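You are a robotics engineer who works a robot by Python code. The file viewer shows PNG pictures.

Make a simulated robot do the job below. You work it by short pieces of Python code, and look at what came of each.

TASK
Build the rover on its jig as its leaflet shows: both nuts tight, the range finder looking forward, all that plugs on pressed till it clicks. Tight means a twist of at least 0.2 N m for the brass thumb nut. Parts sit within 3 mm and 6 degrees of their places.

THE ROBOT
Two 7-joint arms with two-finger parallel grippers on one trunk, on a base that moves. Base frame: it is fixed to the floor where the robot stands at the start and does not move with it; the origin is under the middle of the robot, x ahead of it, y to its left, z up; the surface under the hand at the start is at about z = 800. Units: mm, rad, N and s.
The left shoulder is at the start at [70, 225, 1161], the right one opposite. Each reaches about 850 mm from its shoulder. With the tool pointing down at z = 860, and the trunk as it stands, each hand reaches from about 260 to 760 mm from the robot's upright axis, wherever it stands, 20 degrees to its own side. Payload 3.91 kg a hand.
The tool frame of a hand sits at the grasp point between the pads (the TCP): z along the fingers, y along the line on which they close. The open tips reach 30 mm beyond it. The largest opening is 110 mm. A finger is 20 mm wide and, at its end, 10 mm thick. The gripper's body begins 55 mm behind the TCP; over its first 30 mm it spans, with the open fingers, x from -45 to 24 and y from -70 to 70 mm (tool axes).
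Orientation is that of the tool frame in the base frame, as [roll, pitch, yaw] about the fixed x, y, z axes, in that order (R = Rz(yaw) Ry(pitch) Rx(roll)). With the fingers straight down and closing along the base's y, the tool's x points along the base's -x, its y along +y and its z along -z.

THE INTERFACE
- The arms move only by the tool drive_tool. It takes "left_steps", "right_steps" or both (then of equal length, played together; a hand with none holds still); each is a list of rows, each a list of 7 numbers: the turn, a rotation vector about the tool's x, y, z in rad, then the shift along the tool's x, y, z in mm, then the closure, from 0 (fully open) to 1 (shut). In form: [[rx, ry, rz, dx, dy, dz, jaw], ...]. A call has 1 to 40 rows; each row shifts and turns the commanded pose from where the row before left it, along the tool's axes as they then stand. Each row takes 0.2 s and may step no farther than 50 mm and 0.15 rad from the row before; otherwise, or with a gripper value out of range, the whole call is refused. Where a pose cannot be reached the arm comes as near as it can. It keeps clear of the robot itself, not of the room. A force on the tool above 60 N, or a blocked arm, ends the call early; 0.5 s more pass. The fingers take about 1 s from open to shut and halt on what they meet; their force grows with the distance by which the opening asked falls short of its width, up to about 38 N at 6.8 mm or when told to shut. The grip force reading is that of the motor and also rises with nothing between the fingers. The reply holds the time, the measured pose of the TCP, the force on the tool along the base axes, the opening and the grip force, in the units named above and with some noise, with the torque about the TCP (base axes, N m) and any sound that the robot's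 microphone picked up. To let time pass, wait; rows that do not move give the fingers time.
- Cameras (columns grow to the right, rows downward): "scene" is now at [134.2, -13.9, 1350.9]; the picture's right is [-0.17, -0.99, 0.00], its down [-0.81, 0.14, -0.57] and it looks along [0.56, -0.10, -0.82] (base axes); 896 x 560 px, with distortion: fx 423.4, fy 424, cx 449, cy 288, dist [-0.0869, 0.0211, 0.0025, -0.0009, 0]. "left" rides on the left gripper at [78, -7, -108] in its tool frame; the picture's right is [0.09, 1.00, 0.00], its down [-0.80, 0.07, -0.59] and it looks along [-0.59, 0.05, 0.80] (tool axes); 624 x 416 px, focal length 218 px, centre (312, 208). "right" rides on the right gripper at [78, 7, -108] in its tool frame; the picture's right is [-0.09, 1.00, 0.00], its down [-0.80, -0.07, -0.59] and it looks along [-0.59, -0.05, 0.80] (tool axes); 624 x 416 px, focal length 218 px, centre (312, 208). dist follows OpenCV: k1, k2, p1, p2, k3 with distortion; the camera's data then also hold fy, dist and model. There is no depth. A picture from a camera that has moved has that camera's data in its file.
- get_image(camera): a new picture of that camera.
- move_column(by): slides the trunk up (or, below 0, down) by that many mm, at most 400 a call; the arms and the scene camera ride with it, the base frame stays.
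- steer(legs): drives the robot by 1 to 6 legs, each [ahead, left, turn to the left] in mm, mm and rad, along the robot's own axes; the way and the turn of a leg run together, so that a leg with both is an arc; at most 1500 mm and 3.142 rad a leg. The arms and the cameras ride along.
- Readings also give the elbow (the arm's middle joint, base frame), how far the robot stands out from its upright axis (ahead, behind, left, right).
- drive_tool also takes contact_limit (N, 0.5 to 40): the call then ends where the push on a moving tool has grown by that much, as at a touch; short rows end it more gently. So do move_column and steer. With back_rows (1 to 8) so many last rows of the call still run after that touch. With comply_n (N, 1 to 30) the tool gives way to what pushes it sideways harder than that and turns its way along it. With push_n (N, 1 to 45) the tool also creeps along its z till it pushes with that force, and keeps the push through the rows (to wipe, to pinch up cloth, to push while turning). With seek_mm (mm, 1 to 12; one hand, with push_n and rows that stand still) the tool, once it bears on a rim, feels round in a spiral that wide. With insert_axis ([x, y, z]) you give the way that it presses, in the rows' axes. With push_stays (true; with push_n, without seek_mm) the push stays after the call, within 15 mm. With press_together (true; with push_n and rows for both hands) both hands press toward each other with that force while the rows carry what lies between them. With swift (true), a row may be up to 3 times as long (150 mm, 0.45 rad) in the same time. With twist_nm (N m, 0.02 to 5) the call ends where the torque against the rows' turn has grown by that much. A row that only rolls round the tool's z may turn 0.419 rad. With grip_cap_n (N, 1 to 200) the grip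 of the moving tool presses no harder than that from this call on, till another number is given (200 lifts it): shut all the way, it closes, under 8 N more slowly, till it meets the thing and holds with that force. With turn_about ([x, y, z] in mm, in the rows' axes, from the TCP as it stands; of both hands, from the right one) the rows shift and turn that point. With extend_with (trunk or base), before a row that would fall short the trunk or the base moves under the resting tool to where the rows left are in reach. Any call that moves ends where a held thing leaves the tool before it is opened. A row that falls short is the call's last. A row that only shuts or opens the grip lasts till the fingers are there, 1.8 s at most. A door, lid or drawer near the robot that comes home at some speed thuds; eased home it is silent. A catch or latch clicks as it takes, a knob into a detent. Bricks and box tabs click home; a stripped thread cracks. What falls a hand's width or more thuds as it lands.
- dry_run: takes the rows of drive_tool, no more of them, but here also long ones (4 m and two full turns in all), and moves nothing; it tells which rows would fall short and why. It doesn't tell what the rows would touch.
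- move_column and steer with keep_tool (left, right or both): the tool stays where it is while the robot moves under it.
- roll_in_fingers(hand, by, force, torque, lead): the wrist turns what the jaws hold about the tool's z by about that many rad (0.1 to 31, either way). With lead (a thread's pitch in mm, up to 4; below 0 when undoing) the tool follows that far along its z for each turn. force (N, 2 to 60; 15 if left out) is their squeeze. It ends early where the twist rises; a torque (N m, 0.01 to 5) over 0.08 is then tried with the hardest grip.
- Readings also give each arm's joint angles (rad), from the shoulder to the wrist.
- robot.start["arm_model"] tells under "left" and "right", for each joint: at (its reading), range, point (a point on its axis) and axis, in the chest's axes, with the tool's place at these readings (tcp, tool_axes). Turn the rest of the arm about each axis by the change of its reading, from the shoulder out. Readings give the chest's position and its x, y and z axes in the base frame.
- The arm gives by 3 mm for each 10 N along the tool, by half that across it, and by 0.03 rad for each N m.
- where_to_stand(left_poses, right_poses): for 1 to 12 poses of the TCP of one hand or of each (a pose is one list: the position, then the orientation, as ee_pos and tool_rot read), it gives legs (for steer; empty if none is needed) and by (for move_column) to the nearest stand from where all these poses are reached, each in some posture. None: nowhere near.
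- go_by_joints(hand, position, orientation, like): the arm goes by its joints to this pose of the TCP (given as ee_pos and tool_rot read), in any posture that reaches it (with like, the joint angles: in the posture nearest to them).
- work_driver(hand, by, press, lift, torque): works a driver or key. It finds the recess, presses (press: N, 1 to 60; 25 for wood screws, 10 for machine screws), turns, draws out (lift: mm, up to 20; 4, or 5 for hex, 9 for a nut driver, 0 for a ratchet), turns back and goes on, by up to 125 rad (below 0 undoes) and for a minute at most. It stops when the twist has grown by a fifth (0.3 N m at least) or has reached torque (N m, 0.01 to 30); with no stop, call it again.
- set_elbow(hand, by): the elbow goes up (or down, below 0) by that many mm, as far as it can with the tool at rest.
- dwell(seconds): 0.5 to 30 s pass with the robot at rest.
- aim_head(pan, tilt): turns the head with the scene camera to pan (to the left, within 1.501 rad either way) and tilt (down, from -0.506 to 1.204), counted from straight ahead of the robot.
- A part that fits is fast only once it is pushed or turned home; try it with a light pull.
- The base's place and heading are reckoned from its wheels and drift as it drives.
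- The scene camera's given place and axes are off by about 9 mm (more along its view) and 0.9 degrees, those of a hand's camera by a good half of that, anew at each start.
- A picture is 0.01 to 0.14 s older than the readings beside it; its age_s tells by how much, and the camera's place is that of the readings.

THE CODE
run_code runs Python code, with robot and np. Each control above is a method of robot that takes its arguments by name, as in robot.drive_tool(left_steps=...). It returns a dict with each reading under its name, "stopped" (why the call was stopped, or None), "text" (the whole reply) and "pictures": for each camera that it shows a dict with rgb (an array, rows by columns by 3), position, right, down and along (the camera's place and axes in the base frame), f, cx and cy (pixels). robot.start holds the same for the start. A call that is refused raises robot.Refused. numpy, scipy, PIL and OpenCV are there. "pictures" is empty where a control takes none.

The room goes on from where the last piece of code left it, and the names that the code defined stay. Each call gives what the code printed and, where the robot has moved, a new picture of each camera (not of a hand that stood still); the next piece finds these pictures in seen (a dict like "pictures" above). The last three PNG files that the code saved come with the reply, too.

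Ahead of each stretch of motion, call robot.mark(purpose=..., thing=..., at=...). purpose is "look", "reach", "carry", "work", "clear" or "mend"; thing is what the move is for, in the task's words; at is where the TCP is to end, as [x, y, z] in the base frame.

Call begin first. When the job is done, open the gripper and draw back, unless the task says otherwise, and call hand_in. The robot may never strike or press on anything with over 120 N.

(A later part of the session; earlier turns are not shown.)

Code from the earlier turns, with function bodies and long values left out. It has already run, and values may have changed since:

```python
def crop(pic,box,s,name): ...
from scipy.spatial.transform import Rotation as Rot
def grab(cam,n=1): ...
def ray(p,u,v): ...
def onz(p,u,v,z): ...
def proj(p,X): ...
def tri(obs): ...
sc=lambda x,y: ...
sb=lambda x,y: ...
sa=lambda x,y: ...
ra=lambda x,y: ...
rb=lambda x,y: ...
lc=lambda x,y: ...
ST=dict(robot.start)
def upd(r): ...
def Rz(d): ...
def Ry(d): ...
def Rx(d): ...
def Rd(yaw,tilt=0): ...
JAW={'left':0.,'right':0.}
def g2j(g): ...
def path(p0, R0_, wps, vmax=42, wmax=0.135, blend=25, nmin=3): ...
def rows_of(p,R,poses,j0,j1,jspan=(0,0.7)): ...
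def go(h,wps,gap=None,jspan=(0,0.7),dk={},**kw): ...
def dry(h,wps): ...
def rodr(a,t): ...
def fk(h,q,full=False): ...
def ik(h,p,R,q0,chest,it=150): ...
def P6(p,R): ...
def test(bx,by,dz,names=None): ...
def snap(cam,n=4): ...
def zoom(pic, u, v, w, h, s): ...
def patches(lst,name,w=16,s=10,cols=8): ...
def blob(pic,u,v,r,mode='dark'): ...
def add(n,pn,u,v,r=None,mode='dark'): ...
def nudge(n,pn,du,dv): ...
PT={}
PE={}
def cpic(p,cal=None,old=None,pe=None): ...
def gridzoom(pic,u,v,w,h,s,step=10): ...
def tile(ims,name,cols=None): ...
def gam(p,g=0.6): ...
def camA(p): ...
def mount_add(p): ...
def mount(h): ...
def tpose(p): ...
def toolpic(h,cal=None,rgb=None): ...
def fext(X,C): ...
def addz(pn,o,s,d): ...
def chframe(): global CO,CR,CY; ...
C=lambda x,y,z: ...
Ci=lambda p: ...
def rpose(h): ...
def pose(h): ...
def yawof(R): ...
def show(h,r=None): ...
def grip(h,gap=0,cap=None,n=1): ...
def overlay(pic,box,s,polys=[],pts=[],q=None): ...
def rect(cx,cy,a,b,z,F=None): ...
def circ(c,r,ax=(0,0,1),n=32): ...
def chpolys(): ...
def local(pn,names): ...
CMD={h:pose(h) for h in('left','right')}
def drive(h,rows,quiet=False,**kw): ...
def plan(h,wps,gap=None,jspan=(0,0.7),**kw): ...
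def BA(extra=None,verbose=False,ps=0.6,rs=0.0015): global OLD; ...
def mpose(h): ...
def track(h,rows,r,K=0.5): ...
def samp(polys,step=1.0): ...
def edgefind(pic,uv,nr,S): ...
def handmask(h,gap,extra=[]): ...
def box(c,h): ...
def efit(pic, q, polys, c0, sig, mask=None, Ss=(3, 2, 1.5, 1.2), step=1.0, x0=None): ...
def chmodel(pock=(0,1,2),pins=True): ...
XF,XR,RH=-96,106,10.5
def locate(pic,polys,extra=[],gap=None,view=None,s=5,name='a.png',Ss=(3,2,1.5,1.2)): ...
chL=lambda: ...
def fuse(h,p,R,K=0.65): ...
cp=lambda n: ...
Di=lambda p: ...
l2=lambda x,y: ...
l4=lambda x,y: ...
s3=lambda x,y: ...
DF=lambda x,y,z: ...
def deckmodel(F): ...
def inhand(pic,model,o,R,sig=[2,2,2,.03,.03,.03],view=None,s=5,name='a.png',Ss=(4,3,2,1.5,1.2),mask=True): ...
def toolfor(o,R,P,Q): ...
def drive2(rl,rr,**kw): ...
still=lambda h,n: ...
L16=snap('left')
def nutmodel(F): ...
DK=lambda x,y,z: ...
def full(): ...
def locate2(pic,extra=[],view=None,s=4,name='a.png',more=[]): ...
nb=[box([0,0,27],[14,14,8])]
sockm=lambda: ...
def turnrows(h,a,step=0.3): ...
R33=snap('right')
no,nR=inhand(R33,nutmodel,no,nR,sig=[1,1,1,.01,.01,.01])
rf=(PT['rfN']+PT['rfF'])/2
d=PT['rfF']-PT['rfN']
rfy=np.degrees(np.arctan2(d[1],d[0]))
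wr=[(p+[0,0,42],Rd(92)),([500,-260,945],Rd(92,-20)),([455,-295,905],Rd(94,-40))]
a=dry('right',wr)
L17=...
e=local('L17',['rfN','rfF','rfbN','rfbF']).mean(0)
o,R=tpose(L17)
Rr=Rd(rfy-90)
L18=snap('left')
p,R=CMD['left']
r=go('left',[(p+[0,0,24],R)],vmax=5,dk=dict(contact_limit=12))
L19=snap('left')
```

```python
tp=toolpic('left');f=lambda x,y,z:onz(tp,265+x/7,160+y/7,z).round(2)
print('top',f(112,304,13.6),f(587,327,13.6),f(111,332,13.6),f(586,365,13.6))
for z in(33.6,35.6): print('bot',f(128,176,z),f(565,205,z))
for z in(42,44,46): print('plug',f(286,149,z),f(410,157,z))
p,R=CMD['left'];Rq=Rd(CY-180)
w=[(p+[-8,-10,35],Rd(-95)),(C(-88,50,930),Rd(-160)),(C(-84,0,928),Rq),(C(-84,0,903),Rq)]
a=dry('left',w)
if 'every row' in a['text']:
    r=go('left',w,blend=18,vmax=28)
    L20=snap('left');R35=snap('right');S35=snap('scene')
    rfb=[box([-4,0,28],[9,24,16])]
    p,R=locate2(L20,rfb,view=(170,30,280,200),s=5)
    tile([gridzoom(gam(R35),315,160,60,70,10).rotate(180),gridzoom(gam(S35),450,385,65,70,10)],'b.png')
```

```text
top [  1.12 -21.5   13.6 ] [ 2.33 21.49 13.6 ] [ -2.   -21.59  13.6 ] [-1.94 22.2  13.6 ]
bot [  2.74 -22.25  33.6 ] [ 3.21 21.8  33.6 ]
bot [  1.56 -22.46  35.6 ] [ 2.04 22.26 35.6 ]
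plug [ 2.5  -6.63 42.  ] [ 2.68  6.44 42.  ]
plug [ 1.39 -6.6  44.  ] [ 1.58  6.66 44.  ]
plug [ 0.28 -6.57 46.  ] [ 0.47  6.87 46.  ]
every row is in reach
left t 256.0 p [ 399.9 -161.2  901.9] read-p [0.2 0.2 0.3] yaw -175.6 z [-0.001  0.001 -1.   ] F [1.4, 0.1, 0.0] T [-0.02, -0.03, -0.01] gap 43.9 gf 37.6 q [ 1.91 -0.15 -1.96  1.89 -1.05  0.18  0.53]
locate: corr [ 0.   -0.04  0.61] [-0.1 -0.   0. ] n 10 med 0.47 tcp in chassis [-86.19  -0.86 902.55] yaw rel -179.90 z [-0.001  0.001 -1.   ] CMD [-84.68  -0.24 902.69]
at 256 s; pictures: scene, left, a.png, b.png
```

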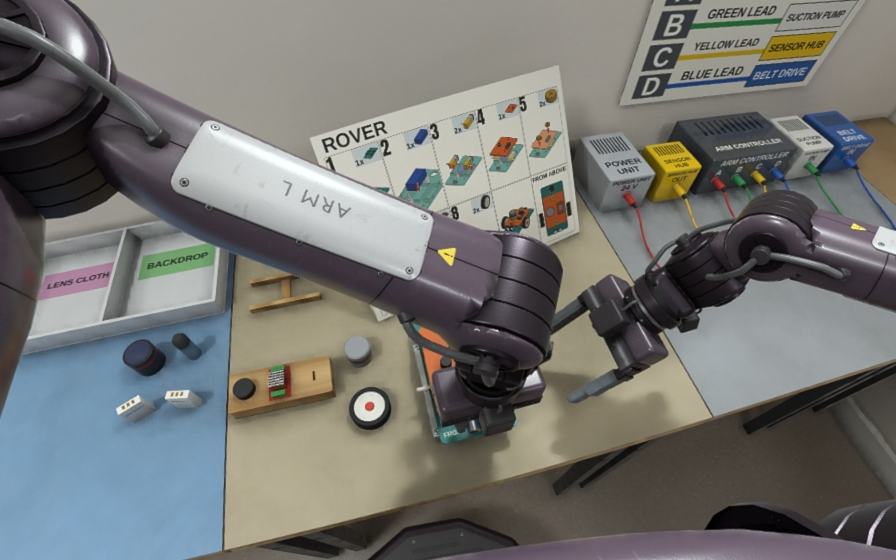

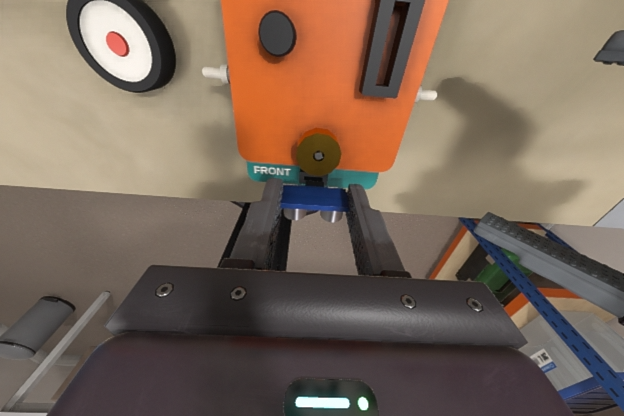

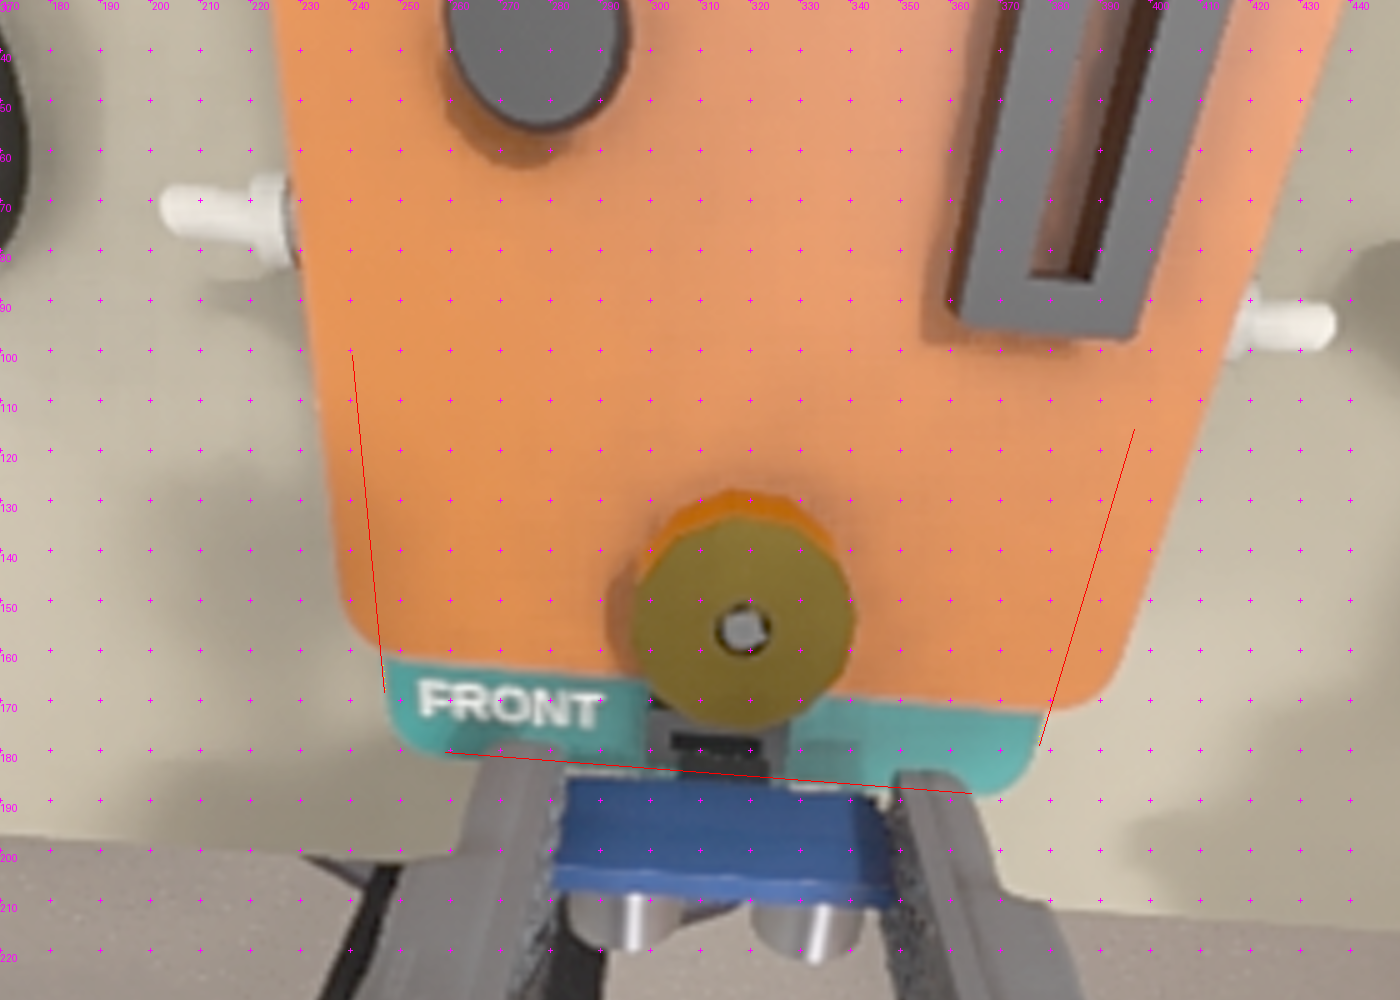

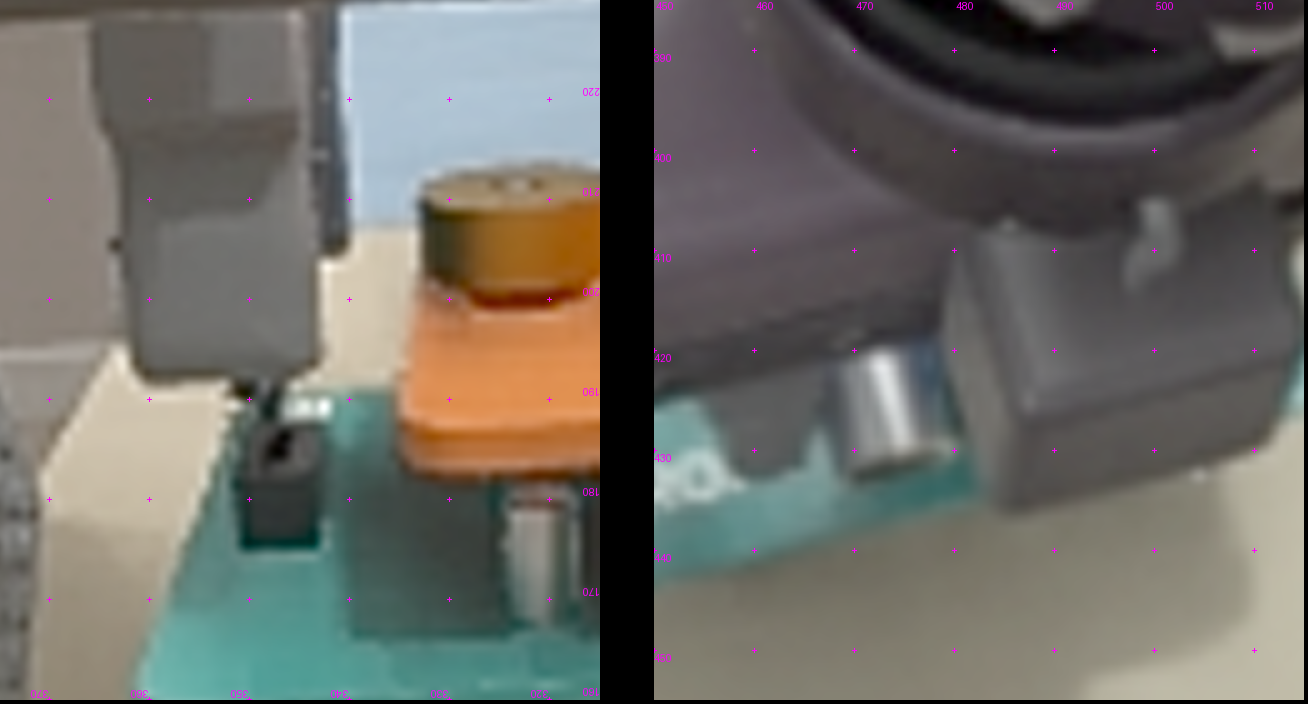

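```python
def deckfull(F,nuts=True):
    n=F(0,0,1)-F(0,0,0)
    P=[[F(-58,s*50,0),F(58,s*50,0)] for s in(-1,1)]+[[F(s*66,-42,0),F(s*66,42,0)] for s in(-1,1)]+[circ(F(0,24,10),7.3,n),rect(0,-26,15.3,2.9,10,F),rect(0,-26,20.3,7.9,10,F)]
    return P
# deck pose relative to the chassis, from R33
pic=R33;o,R=tpose(pic);p,Rl=locate2(pic,nb)
def picat(pic,p,R):
    m,M=mount(pic['cam']);A=R@M;q=dict(pic);q.update(position=p+R@m,right=A[:,0],down=A[:,1],along=A[:,2],_A=A);return cpic(q)
q=picat(pic,p,Rl)
x,PP,inf=efit(pic,q,deckfull(lambda x,y,z:C(x,y,z+871))[:4],C(0,0,871),[1,1,1,.002,.002,.01],handmask('right',39.5));print(CR.T@x[:3],np.degrees(x[3:]),inf['med'])
for z in(880,881,882): print(z,[Ci(onz(q,170+a/5,30+b/5,z))[:2].round(1) for a,b in[(954,470),(1218,443),(1210,499),(955,526),(1055,844),(681,743)]])
z1=gridzoom(gam(L20,0.45),290,165,50,35,20,5);z1.save('a.png')
```

```text
locate: corr [-1.83  1.44  1.2 ] [0.3 0.5 0.8] n 328 med 0.17 tcp in chassis [ 52.26  -0.43 908.52] yaw rel 88.42 z [-0.    -0.017 -1.   ] CMD [ -41.34 -138.98  905.12]
[ 0.54  -0.59   0.045] [-0.016  0.008 -0.323] 0.18
880 [array([ 15.7, -30.4]), array([-15.3, -30.1]), array([-15.4, -23.6]), array([ 15.5, -23.6]), array([-0.3, 25.3]), array([52.9,  2.6])]
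881 [array([ 15.9, -30.6]), array([-14.9, -30.4]), array([-15. , -23.9]), array([ 15.7, -23.9]), array([-0. , 24.6]), array([52.8,  2.1])]
882 [array([ 16.1, -30.9]), array([-14.5, -30.7]), array([-14.5, -24.2]), array([ 15.8, -24.3]), array([ 0.3, 23.9]), array([52.7,  1.6])]
at 256 s; pictures: a.png
```

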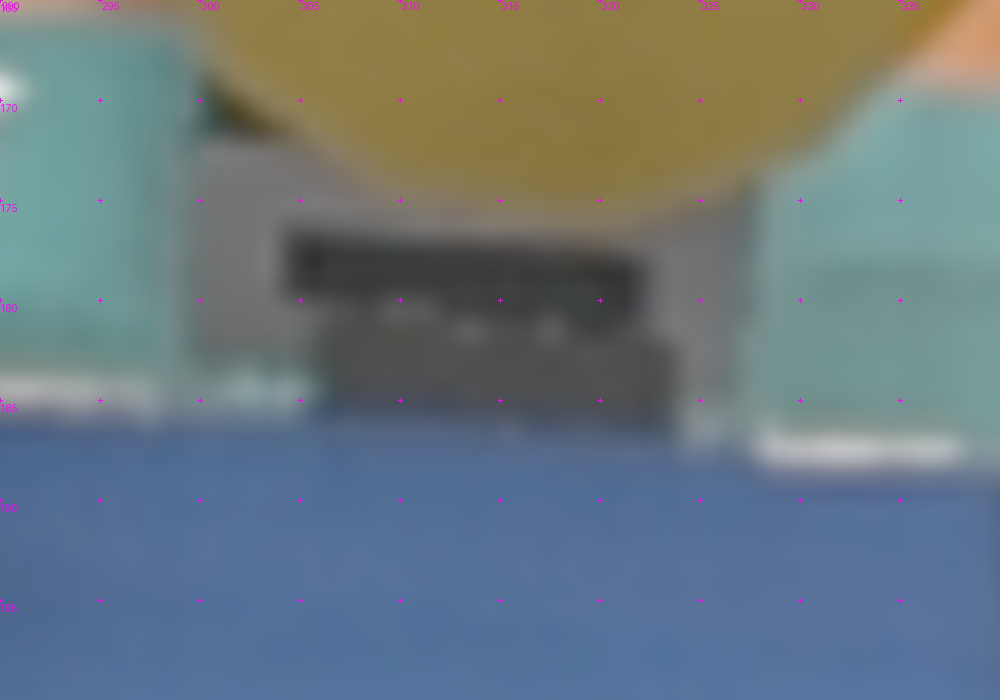

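```python
DK=lambda x,y,z:C(*(Rz(-0.32)@[x,y,z]+[0.54,-0.59,871]))
def deckfull(F):
    n=F(0,0,1)-F(0,0,0)
    return [[F(-58,s*50,0),F(58,s*50,0)] for s in(-1,1)]+[[F(s*66,-42,0),F(s*66,-16,0)] for s in(-1,1)]+[[F(s*66,42,0),F(s*66,16,0)] for s in(-1,1)]+[rect(0,-26.6,15.4,3.3,10,F)]+[circ(C(s*52,0,885.5),3.1,n,16) for s in(-1,1)]
p,R=locate(L20,deckfull(DK)+[[C(XF,-44,843.3),C(XF,44,843.3)]],[box([-4,0,25],[8,23,11])],view=(200,0,260,200),s=5)
zs=p[2]-853.3;tp=toolpic('left')
sl=np.array([onz(tp,*a,zs) for a in[(304.2,176.4),(322.3,178.0),(304.2,180.0),(298.9,176),(327.9,178)]]);print(zs,sl)
print('model slot in tool',R.T@(C(-84,0,853.3)-p))
```

```text
locate: corr [2.17 0.23 1.38] [-5.2 -1.3 -1. ] n 278 med 0.2 tcp in chassis [-84.01  -0.75 903.32] yaw rel -179.96 z [ 0.001 -0.004 -1.   ] CMD [-84.68  -0.24 902.69]
50.02172988268853 [[  2.17   -8.073  50.022]
 [  2.007   5.87   50.022]
 [ -0.935  -7.871  50.022]
 [  2.16  -12.128  50.022]
 [  2.381  10.155  50.022]]
model slot in tool [-0.005 -0.942 50.018]
at 256 s; pictures: a.png
```

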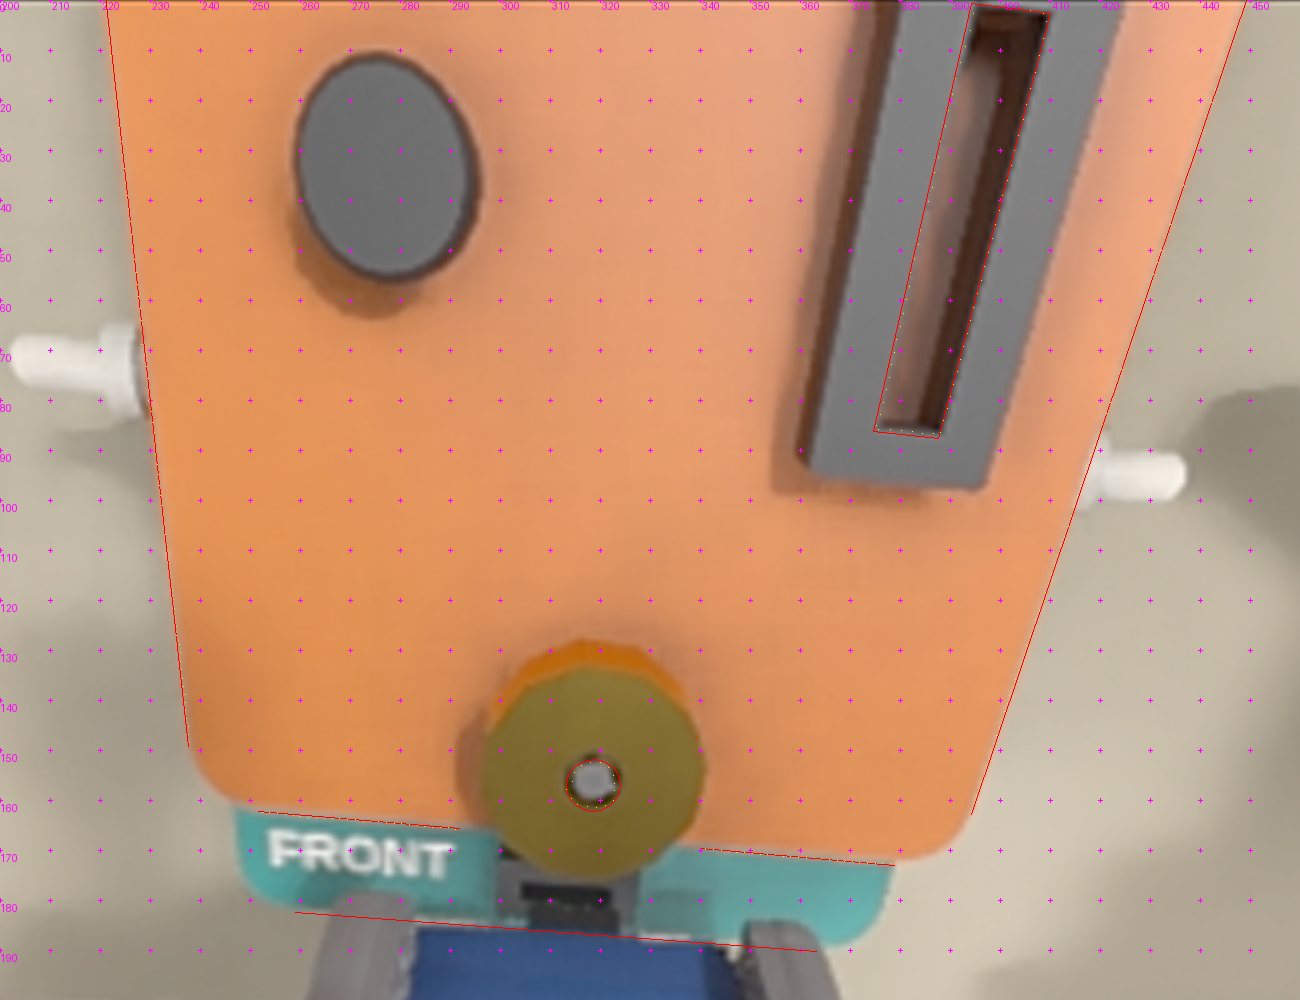

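```python
pL,RL=p,R
Rh=Rd(90+CY,-52);ph_=C(0,-32,871)-Rh@[10,0,32]
print(ph_,Ci(ph_))
a=dry('right',[(ph_+[0,-15,22],Rh),(ph_+[0,0,5],Rh),(ph_-[0,0,5],Rh)])
if 'every row' in a['text']:
    robot.mark(purpose='work',thing='rover deck (hold down)',at=ph_.round().tolist())
    r=go('right',[(ph_+[1,-15,22],Rh),(ph_+[0,0,5],Rh)],gap=70,blend=10,vmax=25)
    r=drive('right',still('right',8),push_n=15,insert_axis=(Rh.T@[0,0,-1]).tolist(),push_stays=True)
    R36=snap('right');L21=snap('left')
    gridzoom(gam(R36),170,110,280,130,5).rotate(180).save('b.png')
    gridzoom(gam(L21,0.45),290,165,50,35,20,5).save('a.png')
```

```text
[ 489.566 -204.851  898.581] [  0.    -51.06  898.581]
every row is in reach
right t 257.8 p [ 488.3 -204.6  904.9] read-p [ 0.8 -0.  -2. ] yaw 94.4 z [-0.062  0.786 -0.615] F [-0.1, -0.3, -0.1] T [0.02, -0.04, 0.0] gap 69.6 gf 0.1 q [ 1.48  1.24 -1.95  2.04 -0.58  0.48  0.76]
right t 259.6 p [ 489.5 -204.8  898.7] read-p [ 0.5  1.4 -1.4] yaw 94.5 z [-0.062  0.796 -0.603] F [0.6, 0.8, 14.5] T [0.26, 0.19, -0.02] gap 69.6 gf 0.1 q [ 1.46  1.23 -1.95  2.01 -0.56  0.49  0.74]
  | left_mean force: [-0.04, 0.02, -0.1]
  | right_mean force: [-0.13, 0.03, 12.06]
  | right_still pressing with: 15
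at 260 s; pictures: scene, right, b.png, a.png
```

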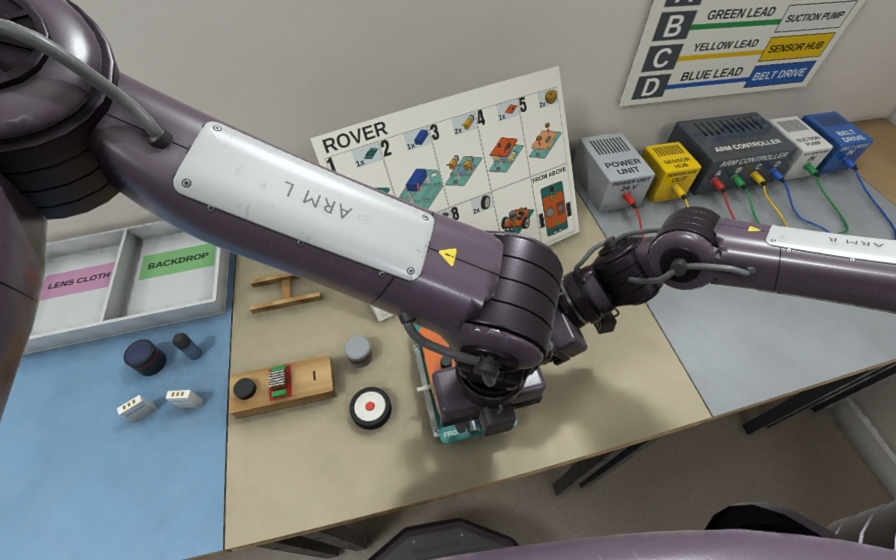

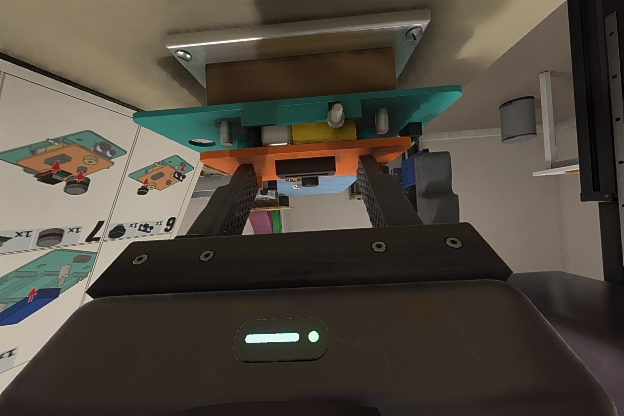

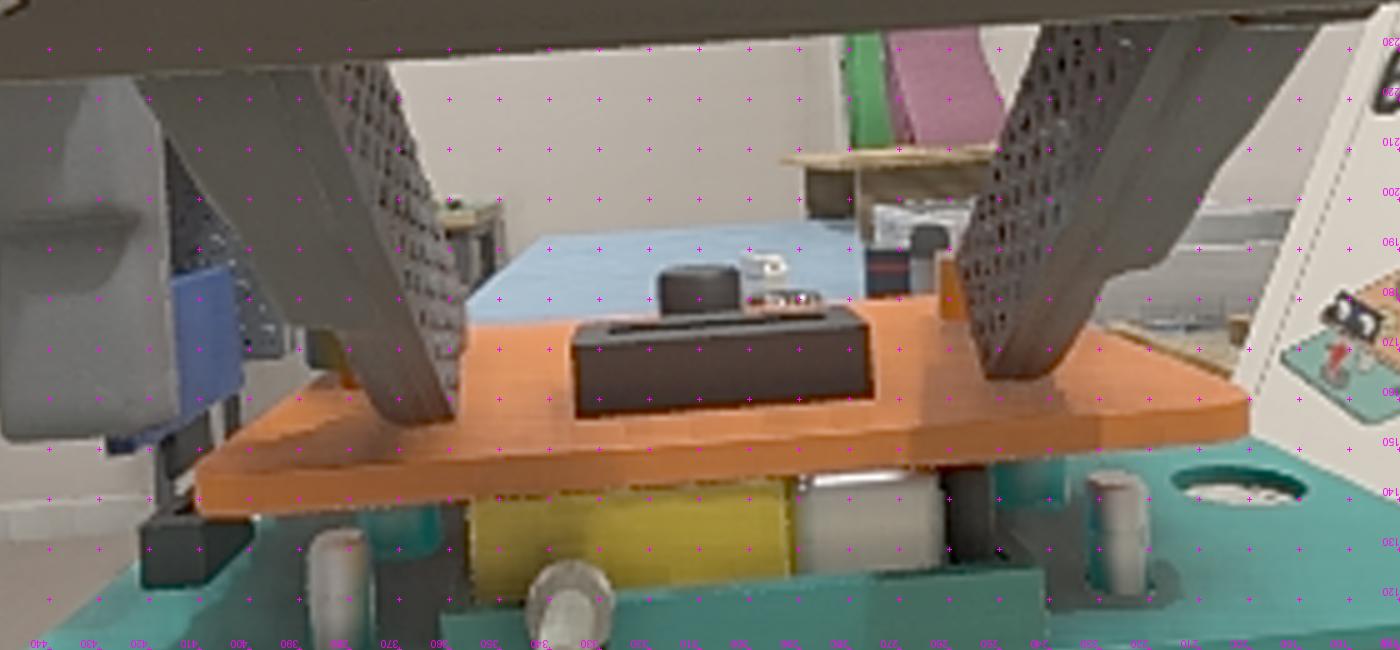

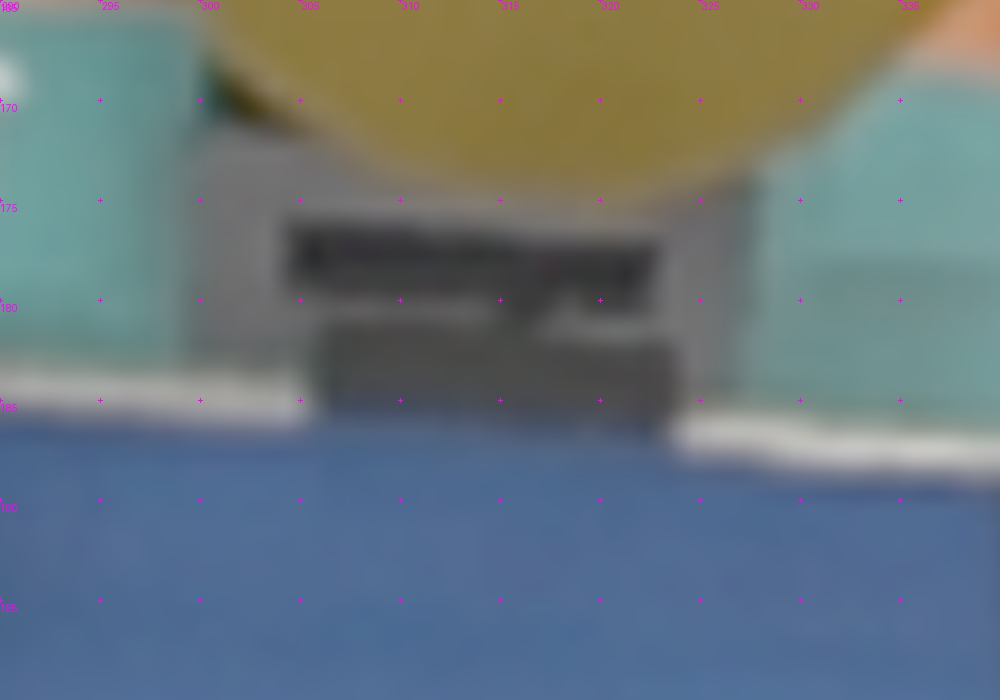

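```python
robot.mark(purpose='work',thing='range finder',at=C(-84,0,889).round().tolist())
r=drive('left',[[0,0,0,0.4,-0.6,1.5,1],[0,0,0,0.2,-0.3,2,1]]+[[0,0,0,0,0,1.5,1]]*4,contact_limit=4)
L22=snap('left');R37=snap('right')
r=drive('left',still('left',10),push_n=22,seek_mm=2.5)
L23=snap('left');R38=snap('right')
p,R=locate(L23,deckfull(DK)+[[C(XF,-44,843.3),C(XF,44,843.3)]],[box([-4,0,25],[8,23,11])])
tile([gridzoom(gam(R37),380,95,80,90,7).rotate(180),gridzoom(gam(R38),380,95,80,90,7).rotate(180)],'b.png')
tile([gridzoom(gam(L22,0.45),275,160,80,70,8),gridzoom(gam(L23,0.45),275,160,80,70,8)],'a.png');show('right')
```

```text
left t 261.4 p [ 400.4 -158.3  896.3] read-p [ 1.6 -1.4 -0.5] yaw -175.6 z [-0.002  0.001 -1.   ] F [-2.1, -0.2, 1.0] T [0.0, 0.04, -0.01] gap 43.9 gf 38.1 q [ 1.9  -0.16 -1.98  1.88 -1.04  0.17  0.52]
  STOPPED: stopped in row 6 (left hand): the force on the tool changed by as much as was asked; the commanded pose now lies on the row's line, as far along as the tool got
  | right_still pressing with: 15
  | stopped in row 6 (left hand): the force on the tool changed by as much as was asked; the commanded pose now lies on the row's line, as far along as the tool got
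left t 264.0 p [ 401.9 -158.8  888.7] read-p [ 3.  -1.9 -0.2] yaw -175.7 z [-0.024 -0.001 -1.   ] F [-1.6, -0.9, 2.2] T [-0.04, 0.1, 0.02] gap 43.9 gf 37.9 q [ 1.87 -0.15 -1.99  1.86 -1.03  0.18  0.5 ]
  STOPPED: stopped in row 10 (left hand): it sank and bears again, or is held from two sides; the commanded pose is now the measured one
  | left_mean force: [-1.35, -0.49, 6.51]
  | right_mean force: [0.21, -0.64, 15.5]
  | right_still pressing with: 15
  | the left tool went since the first touch: [1.1, -0.1, -0.8]
  | stopped in row 10 (left hand): it sank and bears again, or is held from two sides; the commanded pose is now the measured one
locate: corr [ 1.4  -0.86  0.87] [-7.1 -1.8 -3.2] n 228 med 0.21 tcp in chassis [-82.62   0.39 889.58] yaw rel -180.18 z [-0.022 -0.008 -1.   ] CMD [-82.54   0.31 888.6 ]
right t 264.0 p [ 489.5 -205.1  898.6] read-p [ 0.5  1.4 -1.4] yaw 94.5 z [-0.062  0.796 -0.602] F [0.2, -0.6, 15.8] T [0.23, 0.19, 0.01] gap 69.6 gf 0.0 q [ 1.46  1.23 -1.95  2.01 -0.56  0.49  0.74]
at 264 s; pictures: scene, left, b.png, a.png
```

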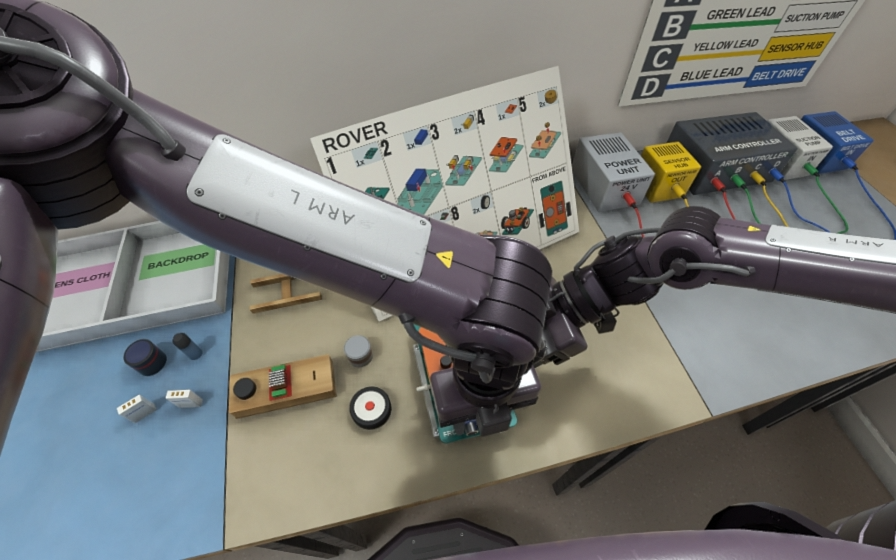

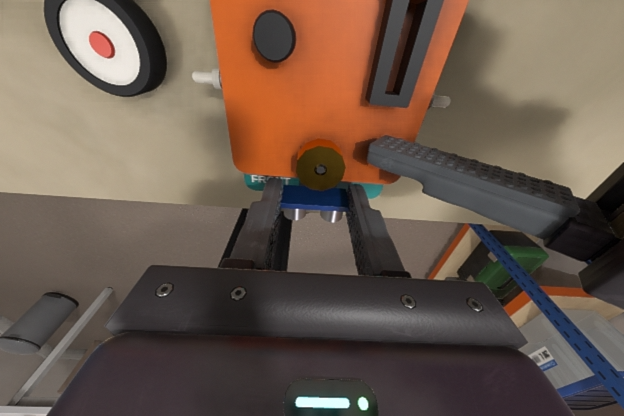

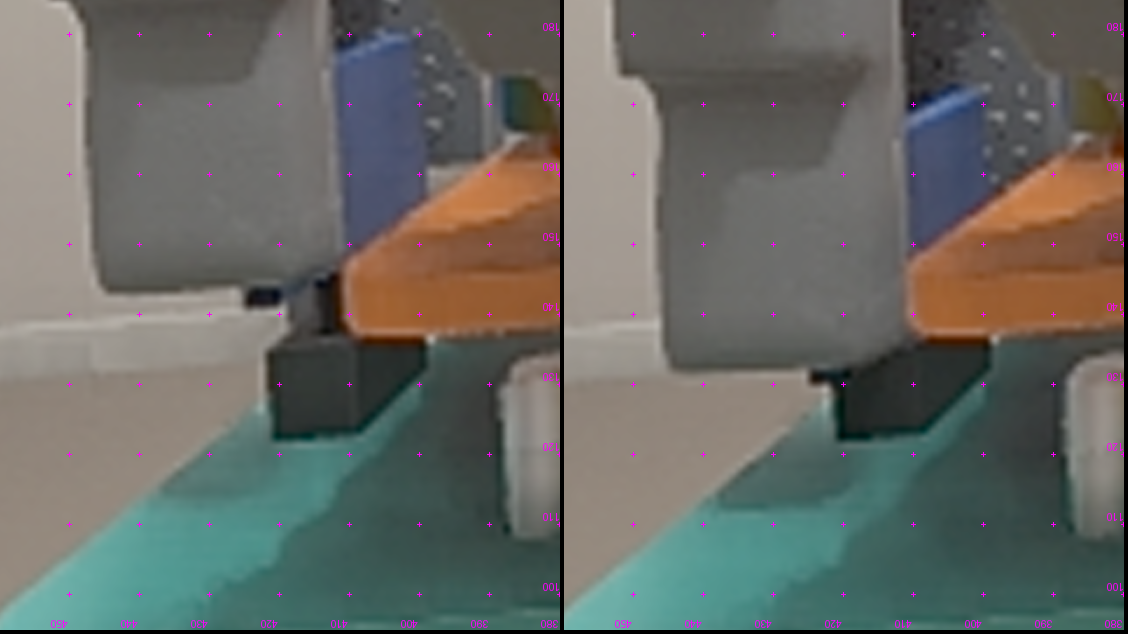

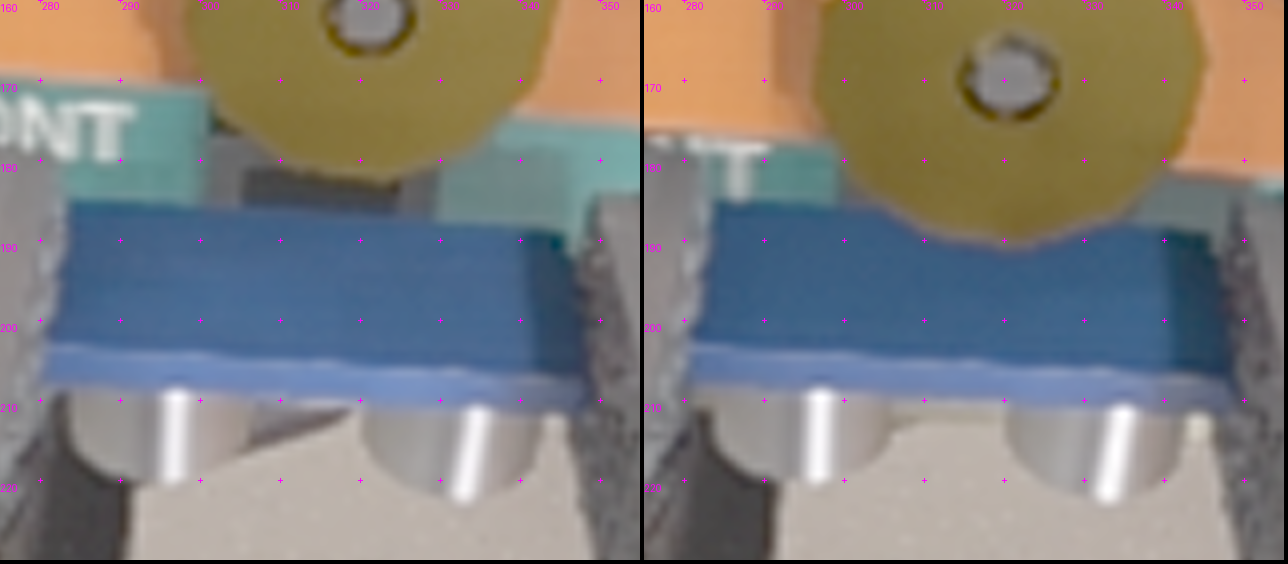

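```python
print(r['text'][-600:]);print(r.keys())
p,R=CMD['left'];rv=Rot.from_matrix(R.T@Rq).as_rotvec();print(rv)
r=drive('left',[[*(rv/2).tolist(),0,0,0,1]]*2+still('left',10),push_n=30,turn_about=[0,0,40])
L24=snap('left');R39=snap('right')
p,R=locate(L24,deckfull(DK)+[[C(XF,-44,843.3),C(XF,44,843.3)]],[box([-4,0,25],[8,23,11])])
tile([gridzoom(gam(R38),380,95,80,90,7).rotate(180),gridzoom(gam(R39),380,95,80,90,7).rotate(180)],'b.png')
tile([gridzoom(gam(L23,0.45),275,160,80,70,8),gridzoom(gam(L24,0.45),275,160,80,70,8)],'a.png');show('right')
```

```text
2.011, -0.555, 0.492, 0.745]
right_elbow: [291.7, -574.2, 1191.3]
left joints allow a turn about the tool's z of: [1.92, -2.618]
the left tool went since the first touch: [1.1, -0.1, -0.8]
trunk travel left (down, up): [-708.0, 232.0]
robot x, y, heading: [101.0, -73.5, 0.003]
stands out: [452.0, 265.0, 286.0, 576.0]
chest position: [107.5, -73.6, 1212.2]
chest axes: [[1.0, 0.0003, -0.0019], [-0.0003, 1.0, 0.0017], [0.0019, -0.0017, 1.0]]
head pan, tilt: [-0.169, 0.958]
stopped in row 10 (left hand): it sank and bears again, or is held from two sides; the commanded pose is now the measured one
dict_keys(['stopped', 'text', 't', 'left_ee_pos', 'left_tool_rot', 'left_wrist_force', 'left_mean force', 'left_ft_torque', 'left_finger_gap', 'left_grasp_force', 'left_joint angles', 'left_elbow', 'right_ee_pos', 'right_tool_rot', 'right_wrist_force', 'right_mean force', 'right_still pressing with', 'right_ft_torque', 'right_finger_gap', 'right_grasp_force', 'right_joint angles', 'right_elbow', "left joints allow a turn about the tool's z of", 'the left tool went since the first touch', 'trunk travel left (down, up)', 'robot x, y, heading', 'stands out', 'chest position', 'chest axes', 'head pan, tilt', 'stopped in row 10 (left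 hand)', 'pictures'])
[-0.     0.025  0.   ]
left t 266.5 p [ 399.7 -158.8  888. ] read-p [ 2.3 -0.9  0.3] yaw -175.7 z [ 0.004 -0.001 -1.   ] F [-1.3, 2.0, 30.3] T [0.16, 0.14, 0.04] gap 43.9 gf 37.9 q [ 1.87 -0.16 -1.99  1.87 -1.04  0.15  0.52]
  | left_mean force: [-1.12, 2.7, 29.44]
  | right_mean force: [-0.08, -0.15, 15.33]
  | right_still pressing with: 15
  | heard: snap
locate: corr [ 2.79 -0.95  1.07] [-6.4 -1.5 -1.6] n 228 med 0.22 tcp in chassis [-83.48   0.38 889.07] yaw rel -180.02 z [ 0.006 -0.008 -1.   ] CMD [-85.07   1.02 888.15]
right t 266.5 p [ 490.3 -204.5  899.2] read-p [-1.3  1.  -1.4] yaw 94.5 z [-0.062  0.795 -0.603] F [-0.2, -1.1, 14.1] T [0.22, 0.17, 0.01] gap 69.6 gf 0.3 q [ 1.46  1.22 -1.95  2.   -0.55  0.49  0.74]
at 267 s; pictures: scene, b.png, a.png
```

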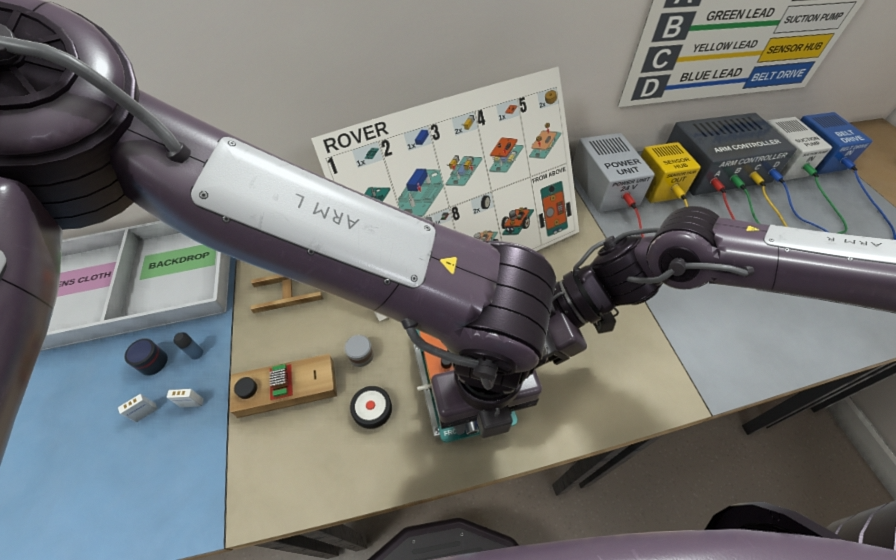

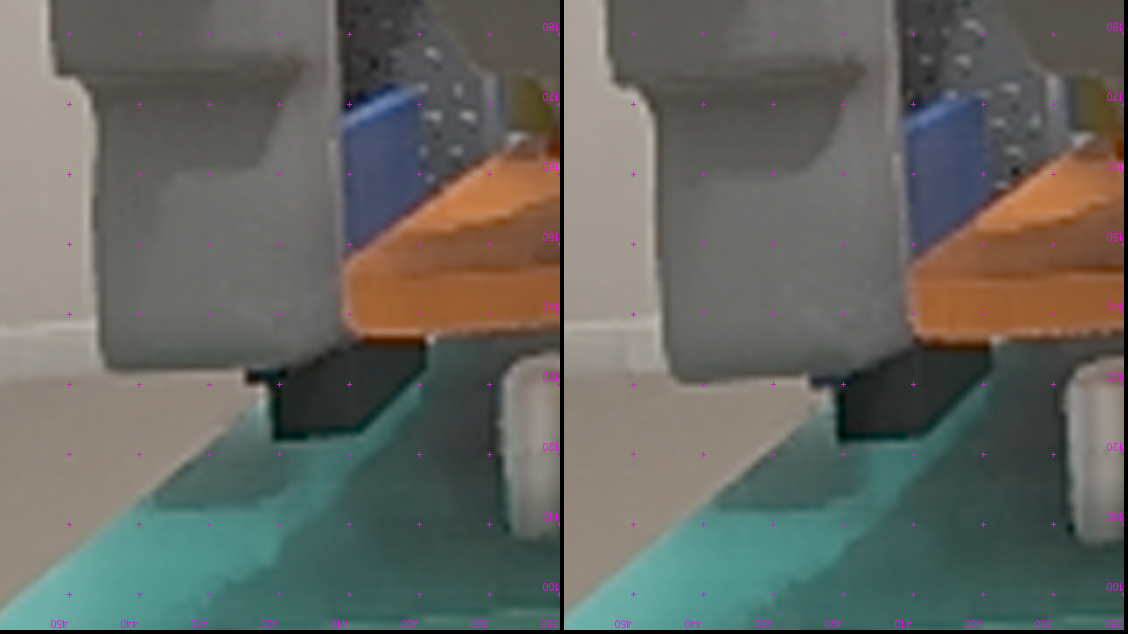

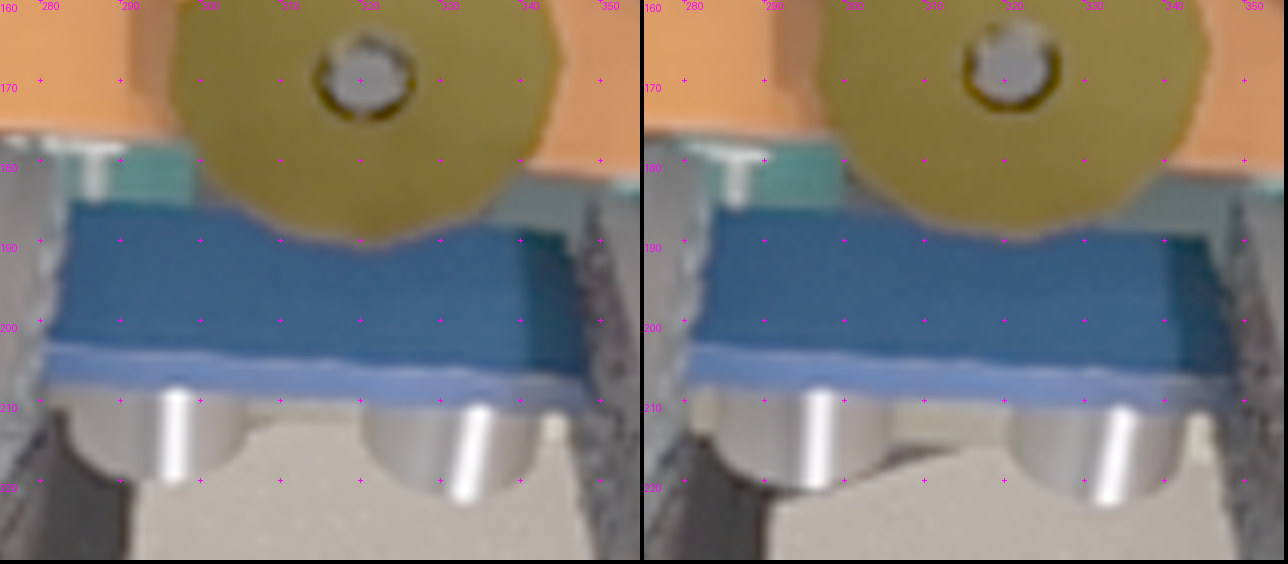

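```python
def pullcheck(h,ax=(0,0,1),target=-3.0):
    ax=np.array(ax,float);R=mpose(h)[1];fz=lambda k:-np.array(ST[h+k])@(R@ax)
    F=fz('_wrist_force');p0=mpose(h)[0];k=0.2
    for i in range(3):
        d=min((F-target)*k,7);r=drive(h,[[0,0,0,*(-ax*d/2).tolist(),JAW[h]]]*2+still(h,3),quiet=True)
        F2=(fz('_wrist_force')+fz('_mean force'))/2;print(' pull',round(d,2),'F',round(F2,1),ST[h+'_wrist_force'],'moved',((mpose(h)[0]-p0)@(R@ax)).round(1),r.get('heard'))
        F=F2;k=0.28
        if F<target+1: break
    CMD[h]=mpose(h);return F
F=pullcheck('left')
R40=snap('right')
tile([gridzoom(gam(R39),380,95,80,90,7).rotate(180),gridzoom(gam(R40),380,95,80,90,7).rotate(180)],'b.png')
```

```text
pull 6.66 F 12.1 [-0.6, 2.5, 11.8] moved 0.5 None
 pull 4.23 F 1.2 [1.5, 1.4, 1.0] moved 0.3 None
 pull 1.16 F -2.0 [2.6, 1.8, -2.1] moved 0.3 None
at 270 s; pictures: scene, b.png
```

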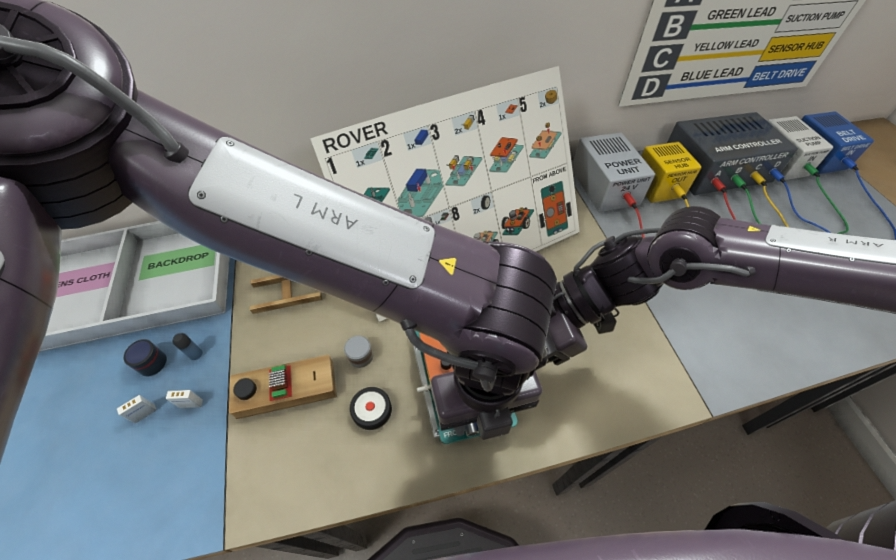

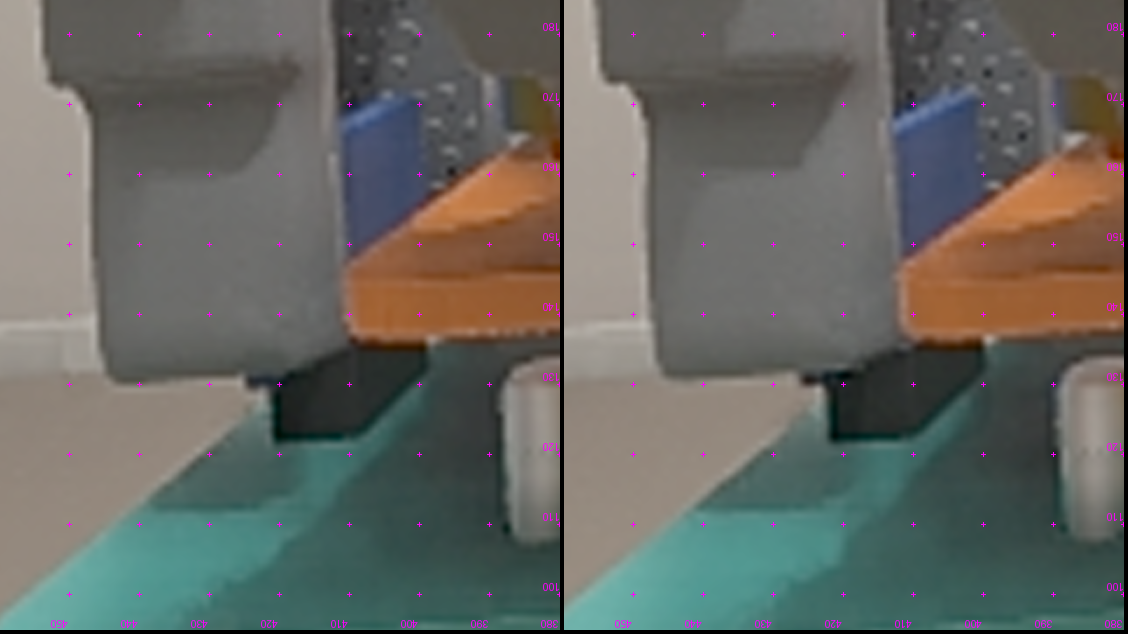

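```python
robot.mark(purpose='clear',thing='range finder',at=C(-84,0,940).round().tolist())
r=grip('left',gap=56)
cs=PT['cas'];p,R=CMD['left']
robot.mark(purpose='reach',thing='caster',at=[*cs[:2].round(),859])
r=go('left',[(p+[0,0,52],Rq),([cs[0]-10,cs[1]-25,935],Rq),([cs[0],cs[1],915],Rq),([cs[0],cs[1],884],Rq)],gap=40,jspan=(0.3,0.7),blend=20)
L25=snap('left');S41=snap('scene');R41=snap('right')
q=cpic(L16,pe=PE['L16']);print('caster dia',np.linalg.norm(onz(q,265+249/7,25+330/7,835)-onz(q,265+493/7,25+330/7,835)))
overlay(L25,(260,130,140,100),8,[circ(cs,15)],[PT[n] for n in('pc0','pc1','pc2','pc3','hs','gN','gF')]).save('a.png')
tile([gridzoom(gam(S41),430,370,100,90,7),gridzoom(gam(R41),380,105,80,90,7).rotate(180)],'b.png')
```

```text
left t 270.8 p [ 399.5 -159.7  888.9] read-p [ 2.6 -0.3 -0.4] yaw -175.6 z [-0.001 -0.001 -1.   ] F [-0.8, 0.1, 0.2] T [0.01, 0.02, 0.01] gap 55.7 gf 0.0 q [ 1.87 -0.16 -1.99  1.88 -1.04  0.15  0.52]
  | left_mean force: [0.81, 0.71, -0.86]
  | right_mean force: [-0.26, 0.2, 15.36]
  | right_still pressing with: 15
left t 274.5 p [512.7 159.2 886.2] read-p [ 1.4 -0.   0.7] yaw -175.5 z [ 0.002 -0.    -1.   ] F [0.8, 0.5, 0.2] T [0.01, 0.03, 0.0] gap 39.7 gf 0.1 q [ 1.93  0.89 -2.23  2.05 -1.13  0.03 -0.41]
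  | right_still pressing with: 15
caster dia 29.69058455358667
at 275 s; pictures: scene, left, a.png, b.png
```

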